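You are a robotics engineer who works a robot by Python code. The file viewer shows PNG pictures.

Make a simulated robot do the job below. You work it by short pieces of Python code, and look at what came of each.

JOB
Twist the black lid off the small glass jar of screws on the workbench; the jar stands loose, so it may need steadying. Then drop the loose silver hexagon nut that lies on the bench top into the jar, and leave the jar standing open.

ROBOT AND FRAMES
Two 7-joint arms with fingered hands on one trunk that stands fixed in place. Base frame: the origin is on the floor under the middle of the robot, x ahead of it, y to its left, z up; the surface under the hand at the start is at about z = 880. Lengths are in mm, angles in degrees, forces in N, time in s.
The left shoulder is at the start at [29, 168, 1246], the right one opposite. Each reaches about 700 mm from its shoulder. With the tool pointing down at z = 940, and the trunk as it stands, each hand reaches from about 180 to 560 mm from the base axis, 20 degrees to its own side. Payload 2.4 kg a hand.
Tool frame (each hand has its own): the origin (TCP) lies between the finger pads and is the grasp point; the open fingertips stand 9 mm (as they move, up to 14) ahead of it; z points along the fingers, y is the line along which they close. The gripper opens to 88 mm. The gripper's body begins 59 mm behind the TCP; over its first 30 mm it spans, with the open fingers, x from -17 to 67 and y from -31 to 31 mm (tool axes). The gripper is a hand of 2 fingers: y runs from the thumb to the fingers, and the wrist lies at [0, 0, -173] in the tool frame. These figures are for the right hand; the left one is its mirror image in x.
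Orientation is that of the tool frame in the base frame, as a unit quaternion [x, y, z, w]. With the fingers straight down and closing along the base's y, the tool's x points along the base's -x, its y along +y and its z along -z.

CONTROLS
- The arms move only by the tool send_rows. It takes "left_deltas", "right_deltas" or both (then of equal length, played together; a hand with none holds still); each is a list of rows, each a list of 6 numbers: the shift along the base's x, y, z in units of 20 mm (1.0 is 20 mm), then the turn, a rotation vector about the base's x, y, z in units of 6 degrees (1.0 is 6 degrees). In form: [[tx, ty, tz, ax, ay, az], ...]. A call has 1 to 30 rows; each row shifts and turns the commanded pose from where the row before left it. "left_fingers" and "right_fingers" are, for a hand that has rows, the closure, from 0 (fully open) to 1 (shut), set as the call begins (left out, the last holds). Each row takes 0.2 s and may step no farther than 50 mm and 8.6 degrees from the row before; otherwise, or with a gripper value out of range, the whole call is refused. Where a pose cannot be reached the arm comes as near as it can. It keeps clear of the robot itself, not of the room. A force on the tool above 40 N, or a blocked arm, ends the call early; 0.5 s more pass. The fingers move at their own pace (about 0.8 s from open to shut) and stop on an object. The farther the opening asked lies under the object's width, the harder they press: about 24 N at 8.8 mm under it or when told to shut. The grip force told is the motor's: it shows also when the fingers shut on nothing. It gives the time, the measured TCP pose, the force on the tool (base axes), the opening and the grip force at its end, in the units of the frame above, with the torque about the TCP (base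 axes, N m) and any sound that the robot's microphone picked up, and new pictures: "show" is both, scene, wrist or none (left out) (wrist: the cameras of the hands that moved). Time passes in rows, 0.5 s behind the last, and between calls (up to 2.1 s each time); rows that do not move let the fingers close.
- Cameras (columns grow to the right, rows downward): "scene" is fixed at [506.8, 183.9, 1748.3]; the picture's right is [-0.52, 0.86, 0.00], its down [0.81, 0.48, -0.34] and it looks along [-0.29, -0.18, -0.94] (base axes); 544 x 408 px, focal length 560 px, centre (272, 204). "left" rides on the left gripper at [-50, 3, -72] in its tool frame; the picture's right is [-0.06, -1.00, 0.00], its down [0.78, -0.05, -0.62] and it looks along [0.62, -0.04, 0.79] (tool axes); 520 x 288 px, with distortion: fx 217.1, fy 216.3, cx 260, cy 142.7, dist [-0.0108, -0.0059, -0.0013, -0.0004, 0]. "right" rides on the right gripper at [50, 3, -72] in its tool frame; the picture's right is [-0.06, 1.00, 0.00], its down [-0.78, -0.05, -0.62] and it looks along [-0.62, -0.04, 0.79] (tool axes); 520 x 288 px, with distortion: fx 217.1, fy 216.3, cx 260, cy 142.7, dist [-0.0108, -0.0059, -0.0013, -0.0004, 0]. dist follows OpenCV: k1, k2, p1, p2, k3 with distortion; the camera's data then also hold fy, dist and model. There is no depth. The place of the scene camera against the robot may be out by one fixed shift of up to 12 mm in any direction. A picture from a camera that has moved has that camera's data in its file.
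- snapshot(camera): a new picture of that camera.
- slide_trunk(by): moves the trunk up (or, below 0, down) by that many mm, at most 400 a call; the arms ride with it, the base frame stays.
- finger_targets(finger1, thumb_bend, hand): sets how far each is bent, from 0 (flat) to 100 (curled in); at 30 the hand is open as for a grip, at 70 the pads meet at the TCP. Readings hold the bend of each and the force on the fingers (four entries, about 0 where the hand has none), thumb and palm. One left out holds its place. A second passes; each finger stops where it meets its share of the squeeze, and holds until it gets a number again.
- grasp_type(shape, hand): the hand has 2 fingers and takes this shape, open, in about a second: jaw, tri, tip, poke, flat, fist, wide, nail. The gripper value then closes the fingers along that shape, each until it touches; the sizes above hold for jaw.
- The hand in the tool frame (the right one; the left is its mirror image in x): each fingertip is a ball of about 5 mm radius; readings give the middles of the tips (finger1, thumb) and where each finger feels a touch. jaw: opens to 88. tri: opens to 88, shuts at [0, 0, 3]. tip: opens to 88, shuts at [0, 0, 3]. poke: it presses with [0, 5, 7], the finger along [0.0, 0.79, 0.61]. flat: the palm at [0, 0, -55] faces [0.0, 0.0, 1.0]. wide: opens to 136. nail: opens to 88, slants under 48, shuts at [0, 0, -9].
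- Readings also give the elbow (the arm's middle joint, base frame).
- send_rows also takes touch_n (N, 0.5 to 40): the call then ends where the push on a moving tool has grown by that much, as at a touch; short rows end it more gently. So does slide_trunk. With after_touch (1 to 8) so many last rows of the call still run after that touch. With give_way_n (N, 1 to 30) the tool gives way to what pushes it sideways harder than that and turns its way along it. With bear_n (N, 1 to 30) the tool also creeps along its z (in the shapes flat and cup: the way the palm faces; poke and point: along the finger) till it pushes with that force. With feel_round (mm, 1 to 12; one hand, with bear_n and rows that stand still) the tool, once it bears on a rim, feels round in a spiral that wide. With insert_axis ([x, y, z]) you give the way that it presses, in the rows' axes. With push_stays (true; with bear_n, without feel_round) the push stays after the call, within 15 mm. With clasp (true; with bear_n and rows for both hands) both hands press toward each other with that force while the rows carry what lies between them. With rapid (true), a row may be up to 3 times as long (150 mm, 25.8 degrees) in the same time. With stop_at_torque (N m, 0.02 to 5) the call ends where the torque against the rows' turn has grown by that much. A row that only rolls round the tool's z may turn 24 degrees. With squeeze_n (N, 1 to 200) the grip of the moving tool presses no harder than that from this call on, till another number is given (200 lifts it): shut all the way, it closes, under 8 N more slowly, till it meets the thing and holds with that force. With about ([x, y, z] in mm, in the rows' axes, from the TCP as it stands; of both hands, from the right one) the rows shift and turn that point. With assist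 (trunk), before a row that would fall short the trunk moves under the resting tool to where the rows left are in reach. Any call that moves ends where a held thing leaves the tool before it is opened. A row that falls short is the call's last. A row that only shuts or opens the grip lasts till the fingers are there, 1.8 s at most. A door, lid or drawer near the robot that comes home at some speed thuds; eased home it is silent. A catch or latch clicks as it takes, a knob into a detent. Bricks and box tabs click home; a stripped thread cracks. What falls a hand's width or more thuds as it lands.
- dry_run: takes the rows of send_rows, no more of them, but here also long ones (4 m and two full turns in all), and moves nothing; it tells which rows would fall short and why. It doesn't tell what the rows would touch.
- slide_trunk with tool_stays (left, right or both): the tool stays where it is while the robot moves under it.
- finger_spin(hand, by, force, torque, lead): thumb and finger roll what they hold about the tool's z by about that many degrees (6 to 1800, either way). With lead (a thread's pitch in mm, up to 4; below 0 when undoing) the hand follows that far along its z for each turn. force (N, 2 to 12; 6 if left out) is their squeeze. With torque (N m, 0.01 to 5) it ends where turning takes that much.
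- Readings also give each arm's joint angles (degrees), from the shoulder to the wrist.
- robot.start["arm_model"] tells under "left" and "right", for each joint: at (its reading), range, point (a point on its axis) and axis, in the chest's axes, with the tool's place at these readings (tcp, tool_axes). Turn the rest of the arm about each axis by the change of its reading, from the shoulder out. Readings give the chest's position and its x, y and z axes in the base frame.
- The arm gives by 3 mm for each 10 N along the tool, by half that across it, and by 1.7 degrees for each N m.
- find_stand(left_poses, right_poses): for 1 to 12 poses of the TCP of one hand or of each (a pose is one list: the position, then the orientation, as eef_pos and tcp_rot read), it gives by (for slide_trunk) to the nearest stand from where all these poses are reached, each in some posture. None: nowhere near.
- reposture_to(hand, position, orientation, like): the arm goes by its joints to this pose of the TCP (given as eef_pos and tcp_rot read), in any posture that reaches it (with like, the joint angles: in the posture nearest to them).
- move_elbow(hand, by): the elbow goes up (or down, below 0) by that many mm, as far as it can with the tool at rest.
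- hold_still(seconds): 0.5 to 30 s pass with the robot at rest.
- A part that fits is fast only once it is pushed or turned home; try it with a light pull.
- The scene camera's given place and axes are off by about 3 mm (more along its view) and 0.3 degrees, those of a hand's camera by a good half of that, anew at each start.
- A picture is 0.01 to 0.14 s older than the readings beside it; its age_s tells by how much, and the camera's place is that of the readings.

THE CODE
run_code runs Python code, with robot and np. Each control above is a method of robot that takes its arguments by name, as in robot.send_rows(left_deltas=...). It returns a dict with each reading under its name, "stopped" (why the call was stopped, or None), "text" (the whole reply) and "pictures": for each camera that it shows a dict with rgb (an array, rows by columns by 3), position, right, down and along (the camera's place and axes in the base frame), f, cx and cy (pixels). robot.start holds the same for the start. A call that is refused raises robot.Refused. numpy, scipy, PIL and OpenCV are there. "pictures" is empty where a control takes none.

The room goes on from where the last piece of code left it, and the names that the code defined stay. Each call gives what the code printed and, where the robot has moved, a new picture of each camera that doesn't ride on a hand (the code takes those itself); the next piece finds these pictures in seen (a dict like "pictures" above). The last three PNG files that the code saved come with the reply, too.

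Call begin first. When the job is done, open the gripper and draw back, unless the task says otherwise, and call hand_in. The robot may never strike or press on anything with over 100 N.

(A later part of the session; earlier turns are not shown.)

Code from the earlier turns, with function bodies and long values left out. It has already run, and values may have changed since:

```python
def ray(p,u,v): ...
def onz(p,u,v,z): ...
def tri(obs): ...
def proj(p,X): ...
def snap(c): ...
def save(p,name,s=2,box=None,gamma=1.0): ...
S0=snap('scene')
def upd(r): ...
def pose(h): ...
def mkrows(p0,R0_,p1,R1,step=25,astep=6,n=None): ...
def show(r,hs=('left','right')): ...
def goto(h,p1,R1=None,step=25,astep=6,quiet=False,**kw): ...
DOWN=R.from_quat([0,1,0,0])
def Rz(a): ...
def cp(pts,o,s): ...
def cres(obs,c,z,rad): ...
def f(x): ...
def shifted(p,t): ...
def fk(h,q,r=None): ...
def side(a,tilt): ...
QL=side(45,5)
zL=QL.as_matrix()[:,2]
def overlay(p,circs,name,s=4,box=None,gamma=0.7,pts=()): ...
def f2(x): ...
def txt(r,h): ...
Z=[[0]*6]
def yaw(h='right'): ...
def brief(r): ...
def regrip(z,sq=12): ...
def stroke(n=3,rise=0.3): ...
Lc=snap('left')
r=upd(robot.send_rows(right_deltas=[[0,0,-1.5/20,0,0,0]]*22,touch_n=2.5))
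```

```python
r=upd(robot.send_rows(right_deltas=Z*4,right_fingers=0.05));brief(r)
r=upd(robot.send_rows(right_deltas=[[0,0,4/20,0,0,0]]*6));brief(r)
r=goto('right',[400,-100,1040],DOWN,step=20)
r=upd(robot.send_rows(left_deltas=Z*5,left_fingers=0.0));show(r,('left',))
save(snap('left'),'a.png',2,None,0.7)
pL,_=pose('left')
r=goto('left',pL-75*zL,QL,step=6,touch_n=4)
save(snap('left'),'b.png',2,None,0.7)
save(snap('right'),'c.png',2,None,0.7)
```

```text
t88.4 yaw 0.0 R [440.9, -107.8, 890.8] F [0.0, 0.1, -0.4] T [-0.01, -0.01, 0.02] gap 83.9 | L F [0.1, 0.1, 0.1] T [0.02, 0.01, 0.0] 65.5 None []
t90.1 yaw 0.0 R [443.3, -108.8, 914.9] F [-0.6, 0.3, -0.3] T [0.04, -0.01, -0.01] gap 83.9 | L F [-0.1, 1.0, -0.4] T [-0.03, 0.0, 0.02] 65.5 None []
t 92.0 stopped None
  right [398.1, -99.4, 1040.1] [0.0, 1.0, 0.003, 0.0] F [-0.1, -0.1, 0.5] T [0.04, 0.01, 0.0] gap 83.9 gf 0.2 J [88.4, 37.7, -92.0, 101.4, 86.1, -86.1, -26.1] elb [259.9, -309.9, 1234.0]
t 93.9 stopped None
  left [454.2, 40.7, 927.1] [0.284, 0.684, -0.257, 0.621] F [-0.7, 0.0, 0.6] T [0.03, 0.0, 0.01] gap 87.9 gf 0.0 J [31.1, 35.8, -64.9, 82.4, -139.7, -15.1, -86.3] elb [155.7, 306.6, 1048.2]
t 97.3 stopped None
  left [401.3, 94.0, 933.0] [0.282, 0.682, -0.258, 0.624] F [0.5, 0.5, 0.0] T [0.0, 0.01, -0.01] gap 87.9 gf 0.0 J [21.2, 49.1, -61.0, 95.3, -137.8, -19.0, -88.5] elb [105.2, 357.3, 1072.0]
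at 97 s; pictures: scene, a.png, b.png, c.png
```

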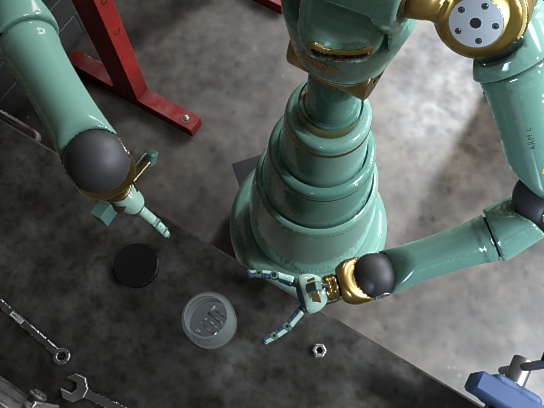

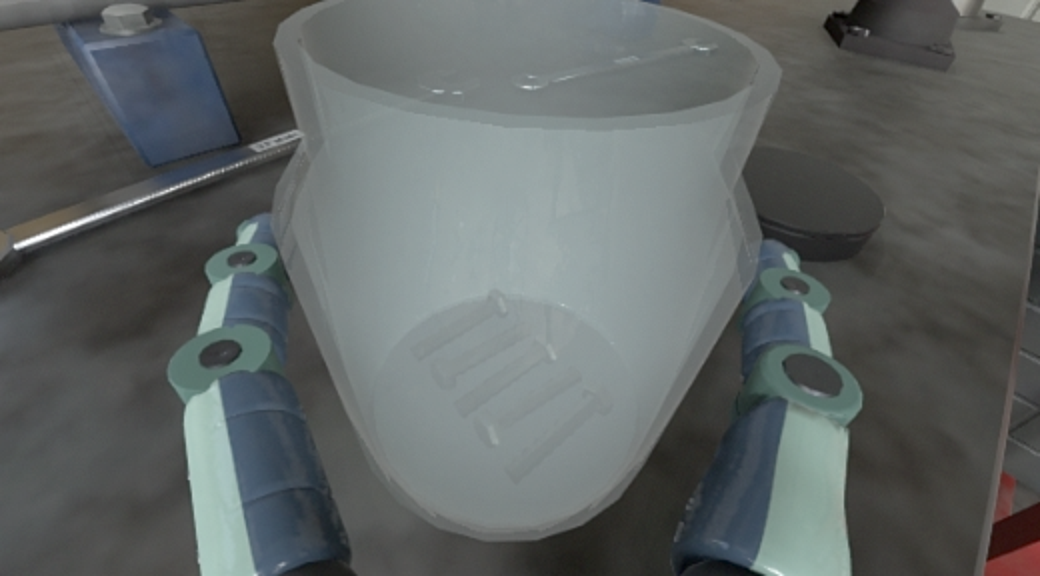

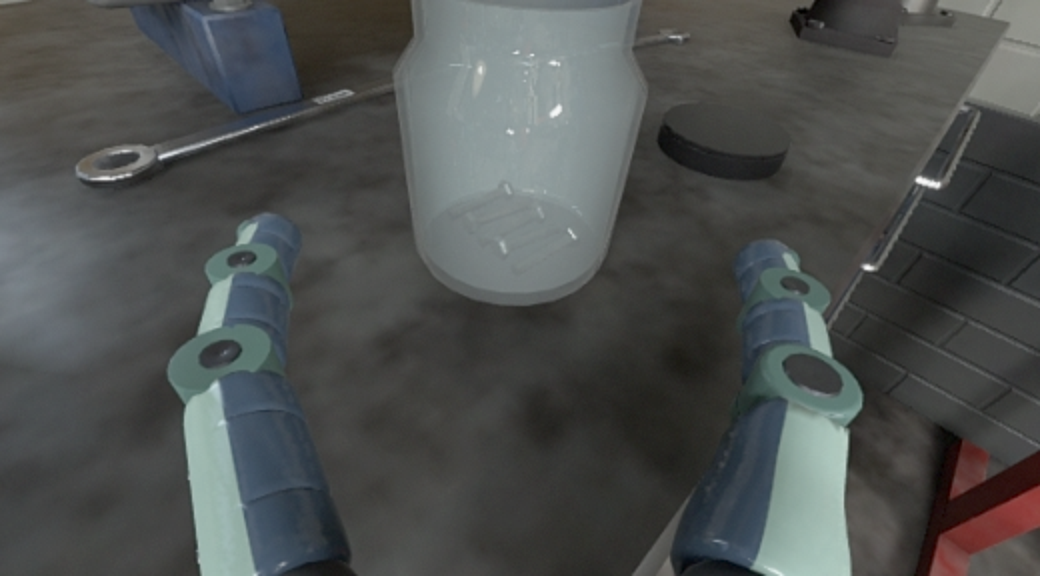

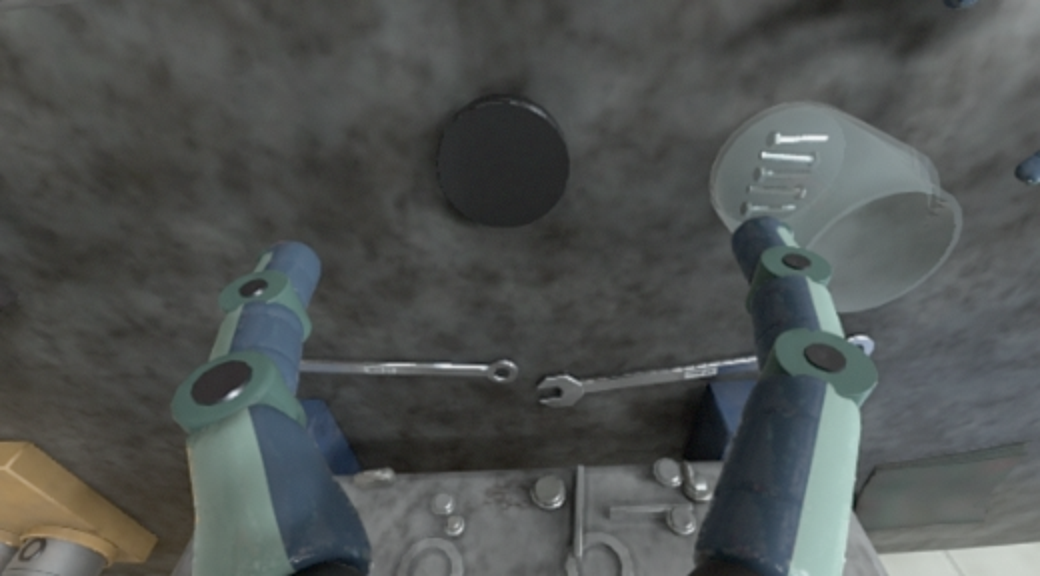

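```python
r=goto('left',[395,105,1060],QL,step=12)
NC=np.array([404.3,198.5])
p0,Q0=pose('left')
A=np.r_[NC[0]+20,NC[1],1040]
rows=mkrows(p0,Q0,A,DOWN,25,6)+mkrows(A,DOWN,np.r_[NC,890],DOWN,40)
print(len(rows),robot.dry_run(left_deltas=rows)['text'])
```

```text
t 100.0 stopped None
  left [396.5, 105.5, 1060.1] [0.283, 0.681, -0.259, 0.623] F [-0.1, -0.2, -1.2] T [0.0, -0.01, 0.01] gap 87.9 gf 0.0 J [12.4, 57.7, -35.6, 121.5, -128.3, 4.2, -90.6] elb [80.5, 384.8, 1097.9]
20 every row is in reach
left fingertips at the last pose, as now bent (base frame): [[402.0, 247.0, 885.0], [402.0, 148.0, 886.0]]
at 100 s; pictures: scene
```

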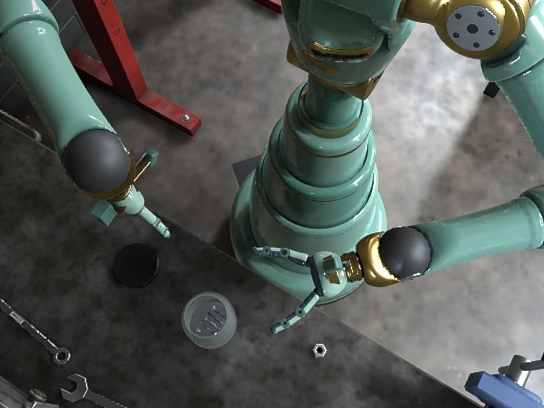

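```python
r=goto('left',A,DOWN,step=20,astep=5)
r=upd(robot.grasp_type(shape='nail',hand='left'))
r=goto('left',[NC[0]+30,NC[1],970],DOWN,step=15)
N1=snap('left')
r=goto('left',[NC[0],NC[1],930],DOWN,step=10,left_fingers=0.6)
txt(r,'left')
N2=snap('left')
overlay(N1,[(NC,891,11)],'a.png',2);overlay(N2,[(NC,891,11)],'b.png',2)
```

```text
t 104.3 stopped None
  left [423.7, 197.7, 1038.2] [0.0, 1.0, 0.001, 0.0] F [-0.2, 0.2, -0.3] T [0.03, -0.02, 0.01] gap 87.9 gf 0.1 J [60.5, 43.0, -50.9, 95.1, -112.4, 106.9, -49.3] elb [220.0, 337.0, 1149.7]
t 106.5 stopped None
  left [434.7, 197.2, 969.8] [0.0, 1.0, 0.001, 0.001] F [-0.1, -1.1, 0.5] T [-0.01, -0.02, -0.03] gap 87.9 gf 0.1 J [57.5, 41.6, -58.5, 87.4, -115.9, 95.0, -52.6] elb [218.2, 330.0, 1133.3]
t 108.1 stopped None
  left [405.7, 198.1, 931.4] [0.001, 1.0, 0.001, 0.003] F [-0.1, -0.7, 0.1] T [-0.01, -0.01, -0.02] gap 36.3 gf 0.1 J [50.8, 45.0, -60.0, 93.3, -118.3, 89.7, -49.4] elb [192.5, 340.6, 1118.0]
t: 108.1
left_eef_pos: [405.7, 198.1, 931.4]
left_tcp_rot: [0.001, 1.0, 0.001, 0.003]
left_ft_force: [-0.1, -0.7, 0.1]
left_torque: [-0.01, -0.01, -0.02]
left_finger_gap: 36.3
left_gripper_force: 0.1
left_shape: nail
left_bend: [57.0, 42.0]
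left_finger forces: [0.1, 0.0, 0.0, 0.1, 0.0, 0.1]
left_fingertips: [[0.5, 22.3, -8.1], [-0.5, -22.7, -9.0]]
left_joint angles: [50.8, 45.0, -60.0, 93.3, -118.3, 89.7, -49.4]
left_elbow: [192.5, 340.6, 1118.0]
left joints allow a turn about the tool's z of: [120.0, -250.0]
at 108 s; pictures: scene, a.png, b.png
```

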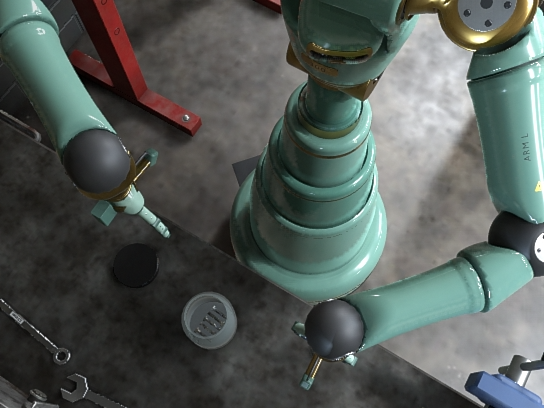

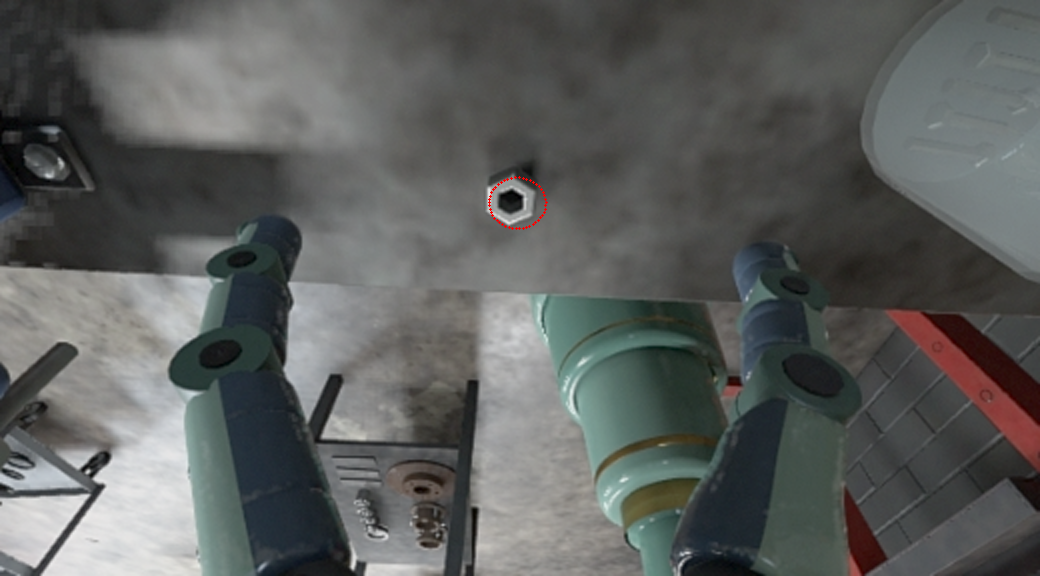

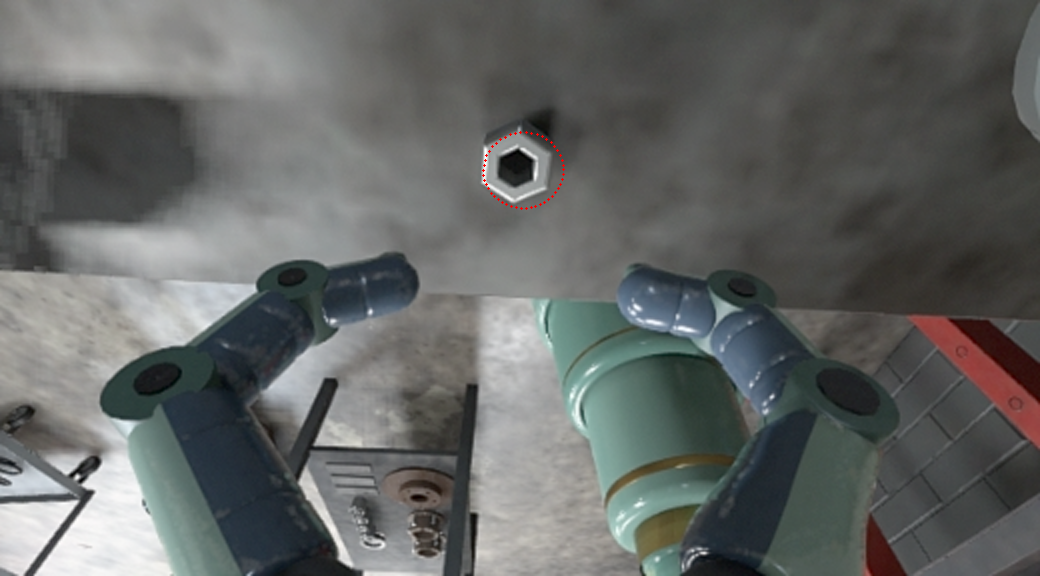

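```python
print(tri([(N1,511/2,201/2),(N2,516.5/2,167/2)]))
for z in (889,891,893): print(onz(N1,511/2,201/2,z),onz(N2,516.5/2,167/2,z))
print([np.round(onz(N2,u/2,v/2,891),1) for u,v in [(519,132),(551,151),(547,187),(514,204),(482,183),(485,148)]])
NC=np.array([405.0,200.3])
r=goto('left',[NC[0],NC[1],900],DOWN,step=6,left_fingers=0.66,touch_n=3)
txt(r,'left')
N3=snap('left')
p,Q=pose('left')
tips=[p+Q.apply(t) for t in r['left_fingertips']]
overlay(N3,[(NC,891,11)],'a.png',5,(150,50,370,200),pts=tips)
print(tips)
```

```text
(array([407.35901585, 200.88570362, 894.68619865]), [np.float64(0.276852716098242), np.float64(0.2768527160982064)])
[404.48228447 201.12891372 889.        ] [404.95168838 200.52792307 889.        ]
[405.50586055 201.14021186 891.        ] [405.78715698 200.55687679 891.        ]
[406.52943662 201.15150999 893.        ] [406.62262557 200.5858305  893.        ]
[array([415.4, 200.4, 891. ]), array([410.8, 191.6, 891. ]), array([400.4, 191.7, 891. ]), array([394.5, 200.7, 891. ]), array([400.5, 209.9, 891. ]), array([410.6, 209.2, 891. ])]
t 109.8 stopped None
  left [403.2, 201.9, 899.4] [0.0, 1.0, -0.001, -0.002] F [0.2, 0.9, 1.1] T [-0.01, -0.06, -0.01] gap 28.3 gf 0.0 J [48.4, 43.6, -61.3, 88.8, -119.9, 85.3, -51.6] elb [193.3, 336.1, 1110.6]
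t: 109.8
left_eef_pos: [403.2, 201.9, 899.4]
left_tcp_rot: [0.0, 1.0, -0.001, -0.002]
left_ft_force: [0.2, 0.9, 1.1]
left_torque: [-0.01, -0.06, -0.01]
left_finger_gap: 28.3
left_gripper_force: 0.0
left_shape: nail
left_bend: [61.0, 42.0]
left_finger forces: [0.0, 0.0, 0.0, 0.0, 0.0, 0.1]
left_fingertips: [[0.5, 20.0, -8.1], [0.2, -18.8, -9.0]]
left_joint angles: [48.4, 43.6, -61.3, 88.8, -119.9, 85.3, -51.6]
left_elbow: [193.3, 336.1, 1110.6]
left joints allow a turn about the tool's z of: [120.0, -250.0]
[array([402.73232384, 221.91616192, 907.46191919]), array([403.03607662, 183.11803831, 908.43830981])]
at 110 s; pictures: scene, a.png
```

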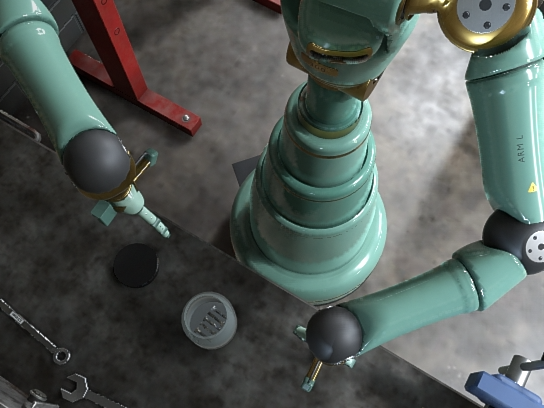

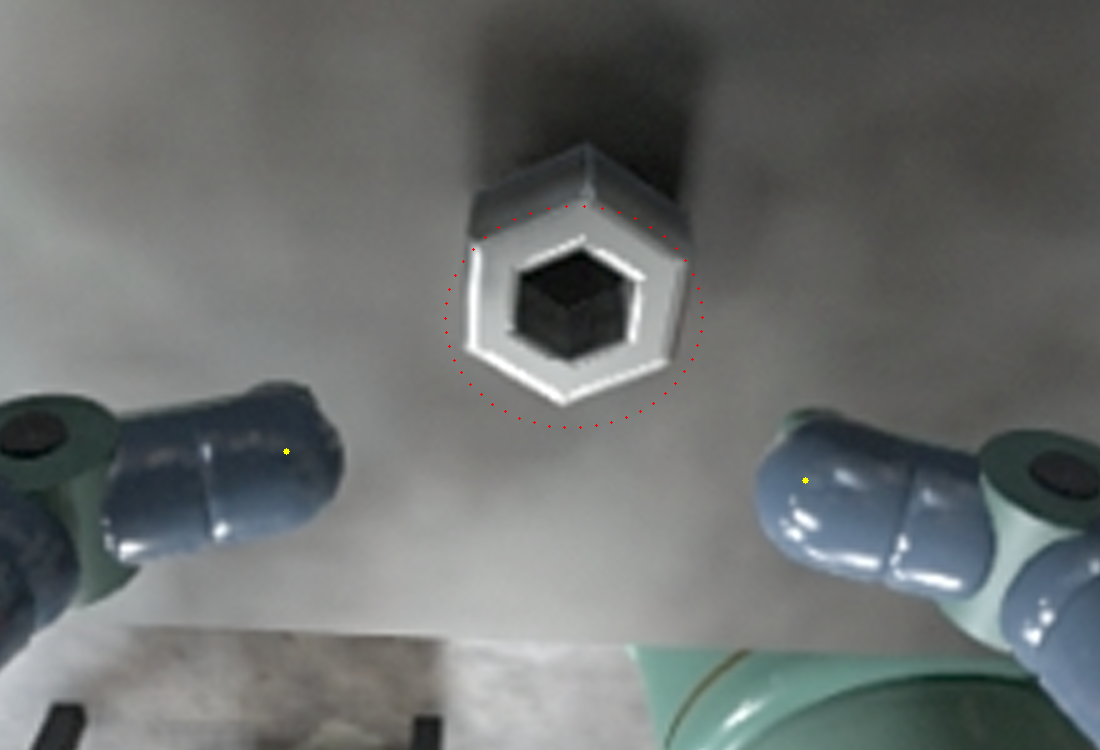

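```python
c=onz(N3,265.4,110.4,890);print(c)
mid=(tips[0]+tips[1])/2
d=c[:2]-mid[:2];print(d)
r=upd(robot.send_rows(left_deltas=[[d[0]/40,d[1]/40,-3/20,0,0,0]]*2+Z));show(r,('left',))
r=upd(robot.send_rows(left_deltas=[[0,0,-1.2/20,0,0,0]]*18,touch_n=2.5));txt(r,'left')
N4=snap('left')
p,Q=pose('left')
tips=[p+Q.apply(t) for t in r['left_fingertips']];print(tips)
overlay(N4,[(c[:2],890,10.5)],'a.png',5,(150,50,370,200),pts=tips)
```

```text
[406.7001059  200.13028386 890.        ]
[ 3.81590568 -2.38681626]
t 110.6 stopped None
  left [407.5, 198.1, 895.0] [0.001, 1.0, -0.001, -0.001] F [-0.3, 0.7, 0.9] T [-0.02, 0.01, -0.03] gap 28.3 gf 0.1 J [48.5, 42.3, -61.7, 86.7, -120.4, 84.5, -52.2] elb [194.1, 331.1, 1104.5]
t: 114.5
left_eef_pos: [406.5, 199.3, 876.6]
left_tcp_rot: [0.001, 1.0, -0.001, -0.002]
left_ft_force: [-0.9, -0.6, 0.5]
left_torque: [0.08, -0.03, -0.03]
left_finger_gap: 28.5
left_gripper_force: 0.1
left_shape: nail
left_bend: [61.0, 42.0]
left_finger forces: [0.5, 0.1, 0.1, 0.1, 0.0, 0.1]
left_fingertips: [[0.0, 19.5, -9.0], [0.2, -18.8, -9.0]]
left_touch: [[-1.4, 17.0, -2.3], -]
left_joint angles: [47.3, 41.3, -62.5, 84.1, -121.4, 82.0, -53.2]
left_elbow: [196.7, 329.4, 1098.5]
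left joints allow a turn about the tool's z of: [120.0, -250.0]
stopped in row 17 (left hand): the force on the tool changed by as much as was asked; the commanded pose now lies on the row's line, as far along as the tool got
[array([406.57493955, 218.81788589, 885.56083224]), array([406.29849521, 180.51843989, 885.63838457])]
at 114 s; pictures: scene, a.png
```

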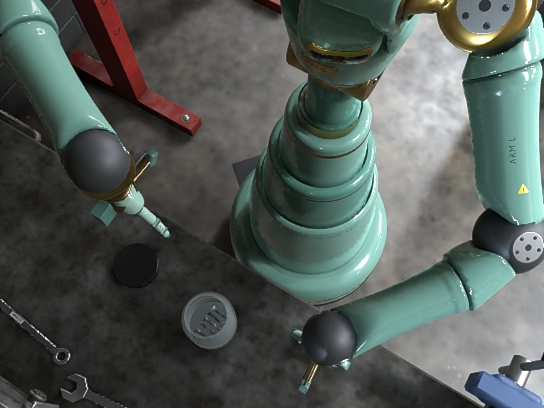

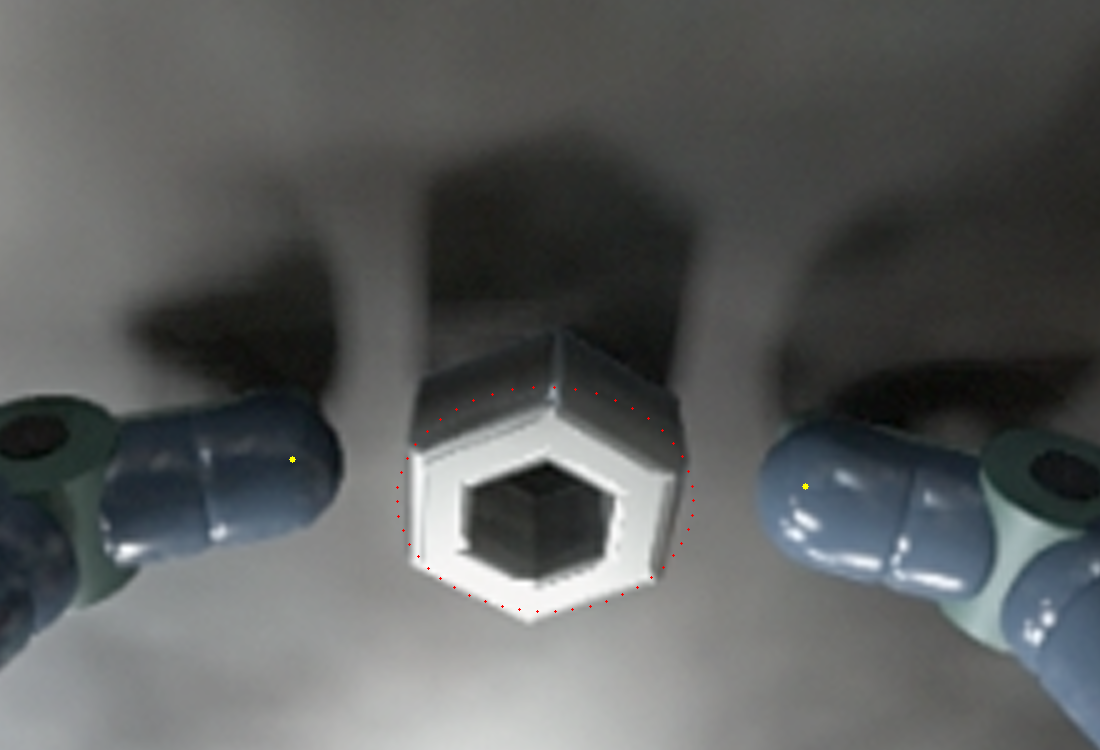

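```python
r=upd(robot.send_rows(left_deltas=Z*6,left_fingers=1.0,squeeze_n=7));txt(r,'left')
save(snap('left'),'a.png',4,(150,50,370,200))
r=upd(robot.send_rows(left_deltas=[[0,0,5/20,0,0,0]]*5+Z*2));txt(r,'left')
save(snap('left'),'b.png',4,(150,50,370,200))
```

```text
t: 116.2
left_eef_pos: [406.4, 199.4, 876.4]
left_tcp_rot: [0.001, 1.0, -0.001, -0.002]
left_ft_force: [-0.1, -0.6, 0.5]
left_mean force: [0.17, 0.01, 0.38]
left_torque: [-0.01, -0.01, 0.01]
left_finger_gap: 15.0
left_gripper_force: 6.9
left_shape: nail
left_bend: [70.0, 93.0]
left_finger forces: [5.8, 0.0, 0.1, 0.1, 5.8, 0.0]
left_fingertips: [[0.1, 11.6, -9.2], [0.0, -14.3, -10.0]]
left_touch: [[0.9, 8.9, -7.4], [-0.7, -9.7, -9.4]]
left_joint angles: [47.3, 41.3, -62.5, 84.0, -121.4, 82.0, -53.2]
left_elbow: [196.7, 329.4, 1098.5]
left joints allow a turn about the tool's z of: [120.0, -250.0]
t: 117.7
left_eef_pos: [406.1, 199.8, 901.4]
left_tcp_rot: [0.0, 1.0, -0.001, -0.001]
left_ft_force: [-0.4, 0.3, -0.3]
left_mean force: [-0.24, 0.0, 0.19]
left_torque: [0.01, -0.02, 0.0]
left_finger_gap: 14.9
left_gripper_force: 6.8
left_shape: nail
left_bend: [70.0, 93.0]
left_finger forces: [5.7, 0.0, 0.0, 0.0, 5.8, 0.0]
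left_fingertips: [[0.1, 11.6, -9.2], [0.0, -14.3, -10.0]]
left_touch: [[0.9, 8.8, -7.2], [-1.3, -9.1, -8.6]]
left_joint angles: [49.1, 43.0, -61.5, 88.1, -119.7, 85.5, -51.6]
left_elbow: [196.0, 337.1, 1111.9]
left joints allow a turn about the tool's z of: [120.0, -250.0]
at 118 s; pictures: scene, a.png, b.png
```

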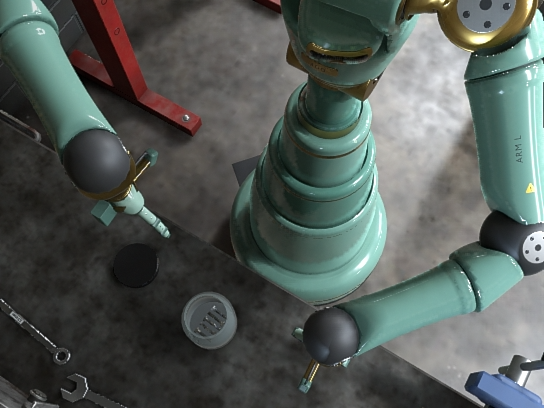

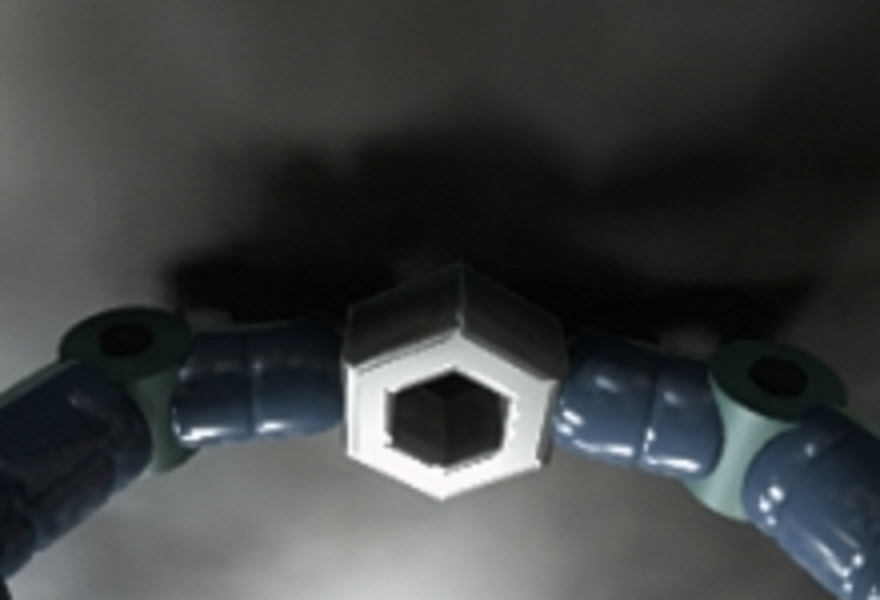

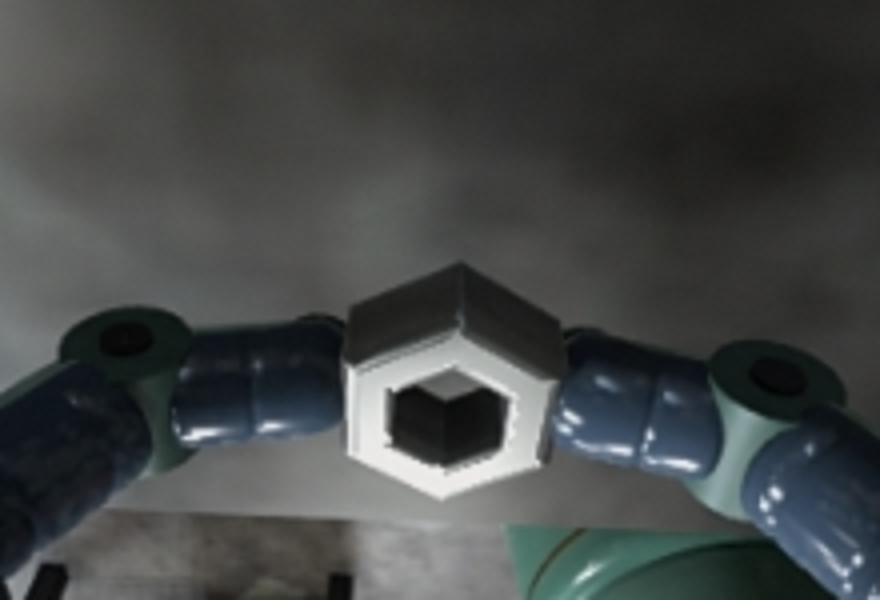

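```python
r=goto('right',[350,-135,1030],Rz(35)*DOWN,step=20)
r=goto('left',[406,199,1005],DOWN,step=10)
p0,Q0=pose('left')
T=np.array([455,41.5,1005.])
print(robot.dry_run(left_deltas=mkrows(p0,Q0,T,DOWN,12)+mkrows(T,DOWN,T-[0,0,35],DOWN,12))['text'])
```

```text
t 119.3 stopped None
  right [350.2, -134.5, 1031.9] [-0.303, 0.953, -0.001, 0.0] F [-0.3, -0.6, 0.7] T [0.03, 0.03, 0.02] gap 83.9 gf 0.1 J [87.1, 49.0, -92.9, 116.3, 83.8, -85.4, -57.6] elb [228.0, -353.5, 1225.2]
t 121.9 stopped None
  left [406.2, 198.2, 1003.5] [0.001, 1.0, -0.001, -0.002] F [-0.5, 0.1, -0.4] T [0.0, 0.01, 0.0] gap 14.9 gf 7.0 J [58.6, 46.9, -56.9, 98.4, -111.1, 99.8, -46.9] elb [207.0, 351.6, 1145.9]
every row is in reach
left fingertips at the last pose, as now bent (base frame): [[456.0, 53.0, 980.0], [456.0, 27.0, 980.0]]
at 122 s; pictures: scene
```

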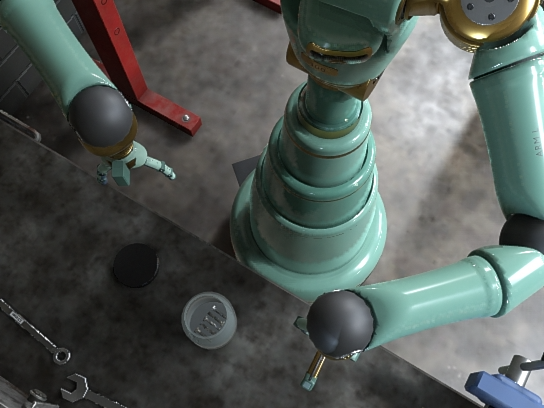

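```python
r=goto('left',T,DOWN,step=12)
r=goto('left',[455,41.5,980],DOWN,step=5,touch_n=2.5)
M1=snap('left');M2=snap('right')
JC=np.array([455,41.5])
overlay(M1,[(JC,969,31),(JC,882,36)],'a.png',2,pts=[[455,41.5,989]]);overlay(M2,[(JC,969,31),(JC,882,36)],'b.png',3,pts=[[455,41.5,989]])
```

```text
t 125.7 stopped None
  left [456.1, 40.8, 1006.3] [0.0, 1.0, -0.002, 0.002] F [-0.3, 1.4, -0.1] T [-0.03, 0.0, 0.0] gap 14.8 gf 6.9 J [68.0, 16.5, -64.4, 75.8, -117.6, 100.1, -38.6] elb [276.6, 221.4, 1149.1]
t 127.4 stopped None
  left [454.6, 41.0, 980.1] [0.0, 1.0, 0.002, -0.001] F [-1.0, 0.8, -0.2] T [-0.01, -0.03, -0.03] gap 14.8 gf 6.4 J [65.8, 16.1, -66.2, 73.7, -119.1, 96.9, -39.6] elb [273.1, 219.1, 1139.0]
at 127 s; pictures: scene, a.png, b.png
```

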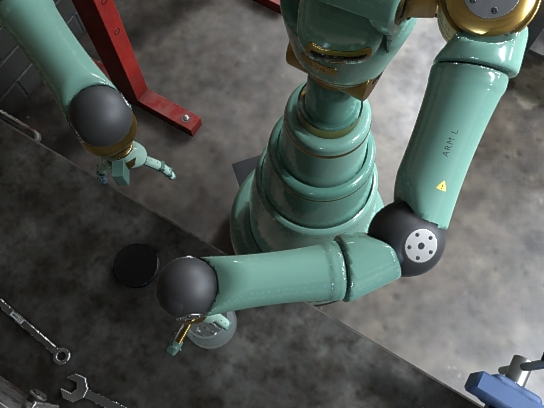

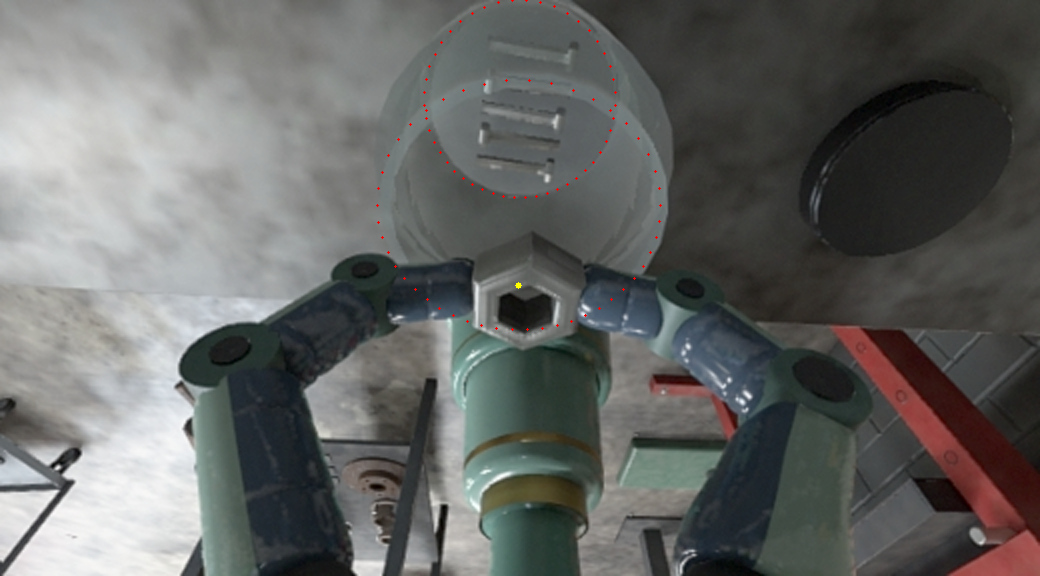

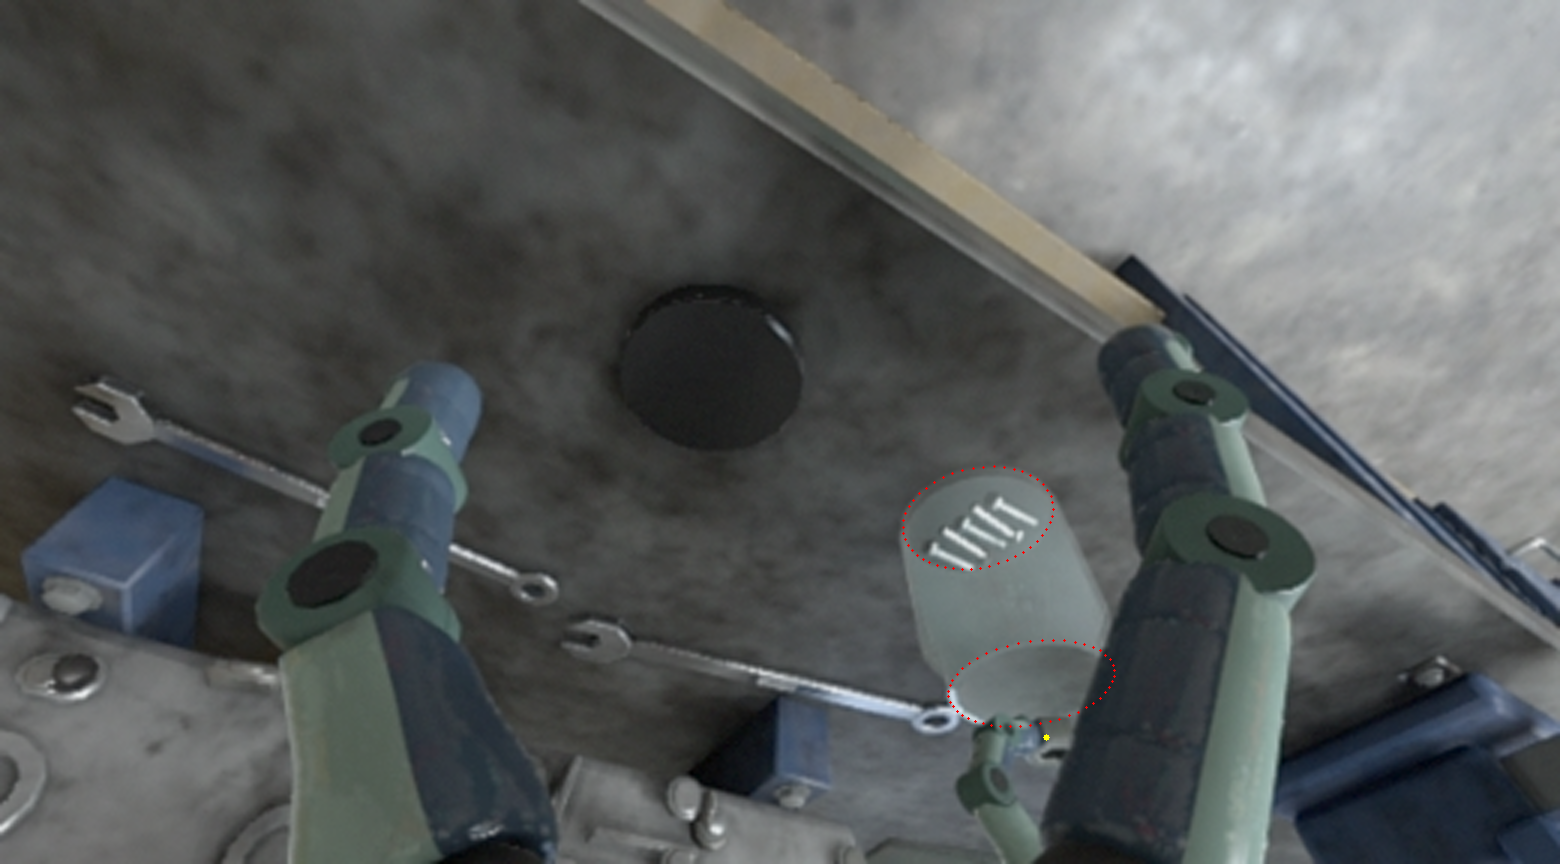

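```python
r=upd(robot.send_rows(left_deltas=[[0.1/20,0.1/20,-2/20,0,0,0]]*4+Z,touch_n=2));show(r,('left',))
r=upd(robot.send_rows(left_deltas=Z*6,left_fingers=0.64));txt(r,'left')
save(snap('left'),'a.png',2);save(snap('right'),'b.png',5,(260,130,400,270))
```

```text
t 128.6 stopped None
  left [455.2, 41.5, 972.0] [0.0, 1.0, 0.002, -0.001] F [0.1, 0.3, -0.2] T [0.0, -0.03, 0.02] gap 14.8 gf 7.4 J [65.3, 15.9, -66.6, 72.8, -119.5, 95.9, -40.0] elb [270.2, 218.8, 1136.5]
t: 130.8
left_eef_pos: [455.1, 41.5, 972.1]
left_tcp_rot: [0.0, 1.0, 0.002, -0.001]
left_ft_force: [-0.2, 0.0, -0.5]
left_mean force: [-0.06, 0.02, -0.1]
left_torque: [-0.03, -0.02, 0.01]
left_finger_gap: 32.2
left_gripper_force: 0.1
left_shape: nail
left_bend: [59.0, 42.0]
left_finger forces: [0.1, 0.0, 0.1, 0.1, 0.0, 0.0]
left_fingertips: [[-0.3, 21.5, -8.9], [0.0, -20.6, -8.0]]
left_joint angles: [65.3, 16.0, -66.6, 72.9, -119.5, 95.9, -40.0]
left_elbow: [270.2, 218.8, 1136.5]
left joints allow a turn about the tool's z of: [130.0, -230.0]
heard: thud
at 131 s; pictures: scene, a.png, b.png
```

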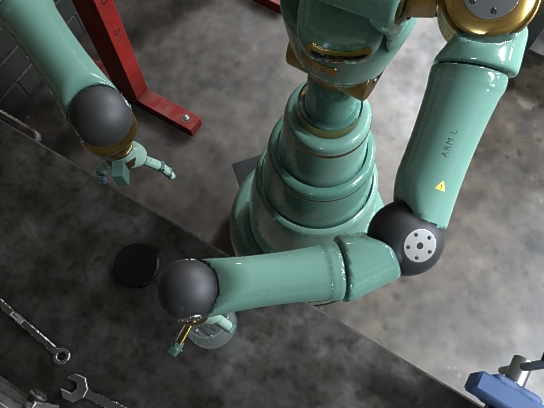

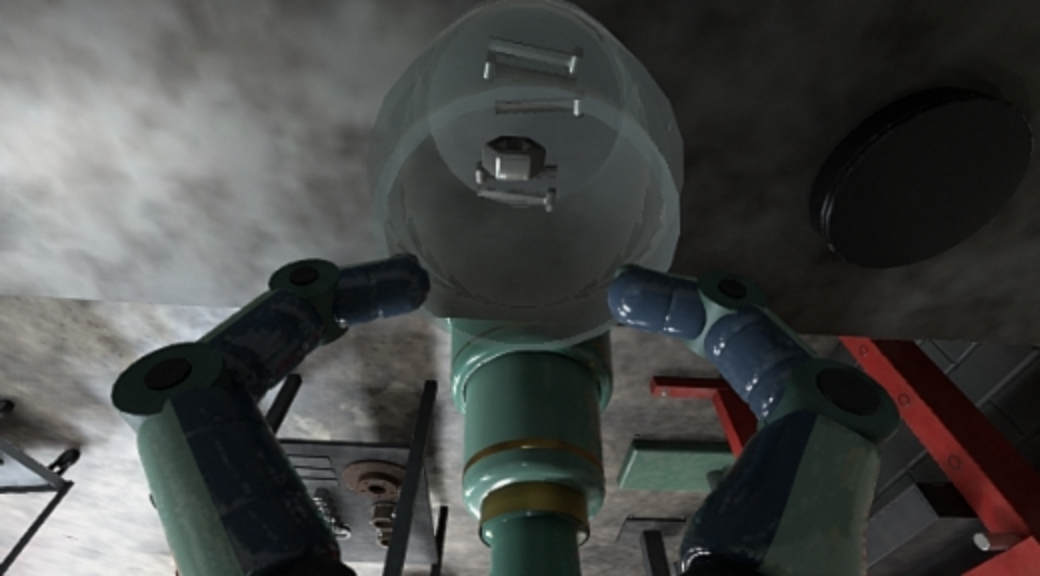

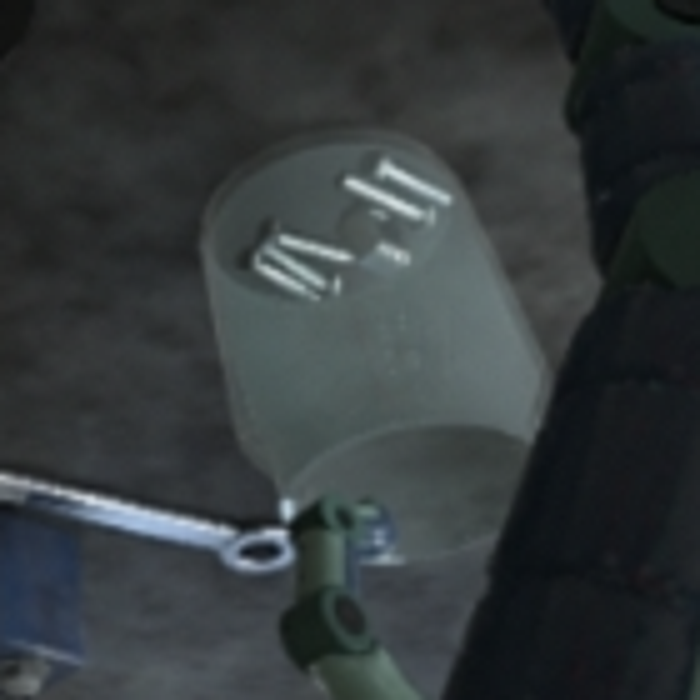

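```python
r=goto('left',[455,41.5,1050],DOWN,step=12)
F1=snap('left')
r=goto('left',[370,210,1130],DOWN,step=20,left_fingers=0.0)
r=goto('right',[350,-130,1130],DOWN,step=20,right_fingers=0.0)
r=upd(robot.hold_still(seconds=1.5));show(r)
S1=snap('scene')
save(F1,'a.png',5,(190,0,340,130),0.8)
save(np.hstack([S0['rgb'][220:408,0:360],S1['rgb'][220:408,0:360]]),'b.png',2.2,None,0.7)
save(S1,'c.png',8,(160,275,260,365),0.8)
```

```text
t 132.6 stopped None
  left [455.2, 42.6, 1050.5] [0.0, 1.0, 0.002, 0.0] F [-0.2, -0.1, 0.3] T [0.02, -0.04, -0.01] gap 32.2 gf 0.0 J [74.3, 17.4, -65.6, 77.4, -111.7, 103.8, -36.3] elb [282.3, 223.0, 1176.0]
t 136.0 stopped None
  left [370.4, 210.1, 1130.1] [0.0, 1.0, -0.002, 0.001] F [0.7, -0.6, 0.3] T [0.04, -0.03, 0.0] gap 88.1 gf 0.1 J [87.6, 58.1, -71.9, 110.0, -87.6, 103.8, -38.1] elb [194.4, 385.7, 1241.4]
t 137.7 stopped None
  right [349.7, -130.6, 1128.6] [-0.001, 1.0, 0.001, 0.002] F [-0.9, -0.2, 0.2] T [0.02, -0.02, -0.01] gap 87.9 gf 0.0 J [98.2, 48.2, -85.2, 115.9, 97.5, -96.3, -21.7] elb [226.9, -349.4, 1269.3]
t 139.2 stopped None
  left [370.7, 209.7, 1127.1] [0.0, 1.0, -0.002, 0.002] F [0.6, 0.7, 0.2] T [0.0, -0.02, 0.0] gap 88.1 gf 0.1 J [87.5, 58.0, -72.0, 109.9, -87.7, 103.7, -38.2] elb [193.3, 382.8, 1241.5]
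  right [350.0, -130.9, 1128.4] [-0.001, 1.0, 0.0, 0.0] F [0.9, -0.2, 0.0] T [0.01, -0.01, 0.04] gap 87.9 gf 0.1 J [98.2, 48.1, -85.3, 115.7, 97.6, -96.5, -21.9] elb [228.1, -351.7, 1275.2]
at 139 s; pictures: scene, a.png, b.png, c.png
```

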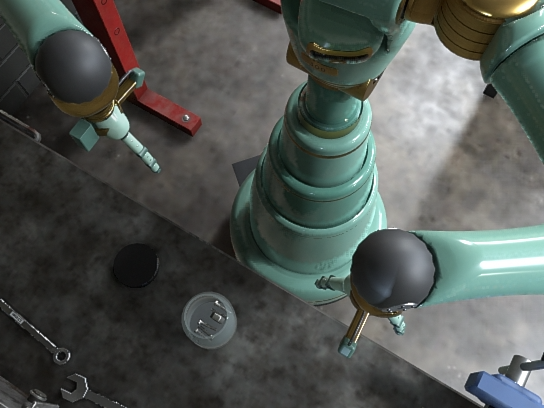

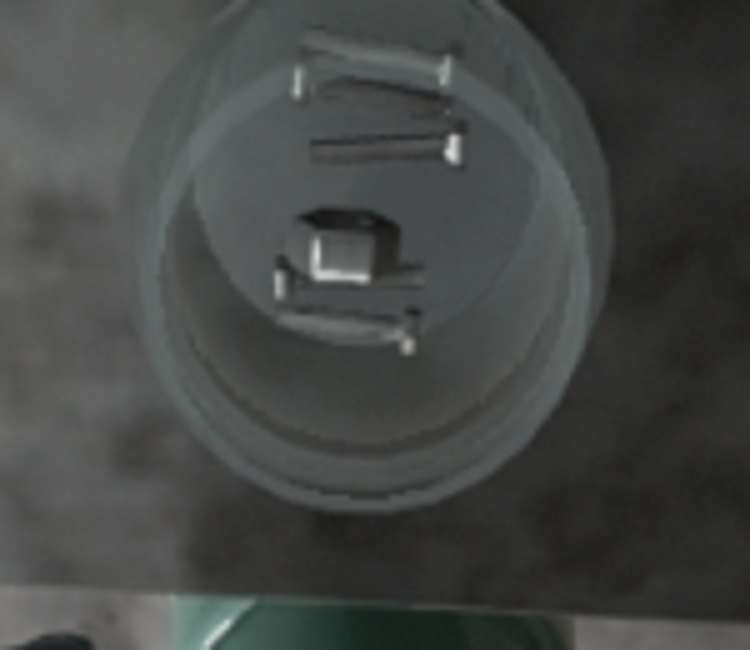

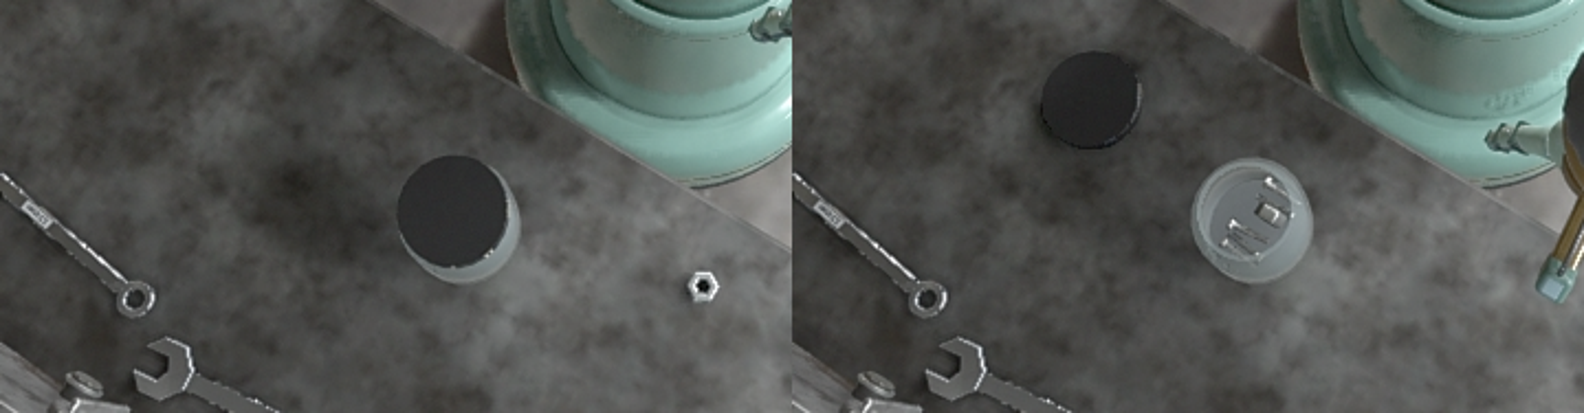

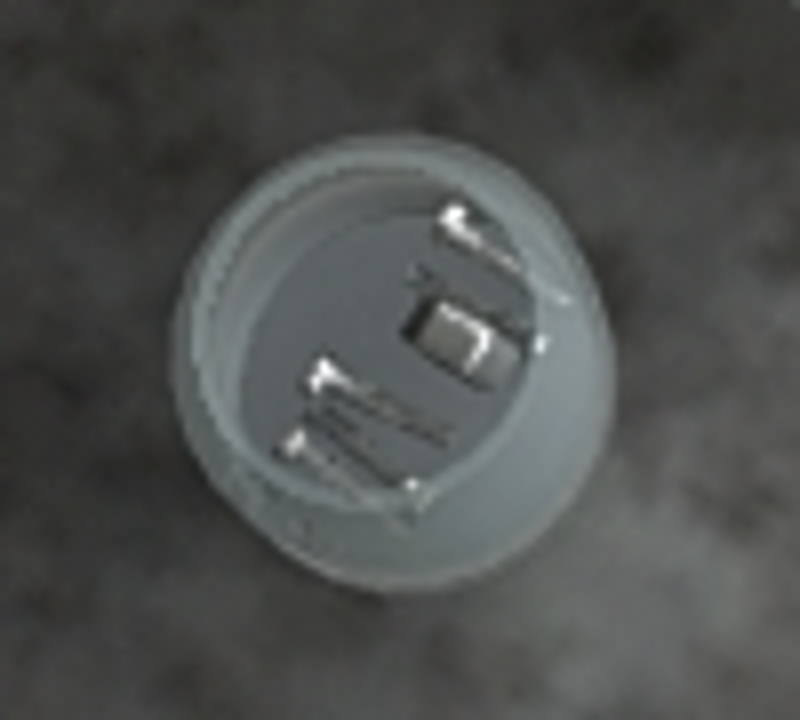

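Request:
hand_in()

```text
Handed in.
```

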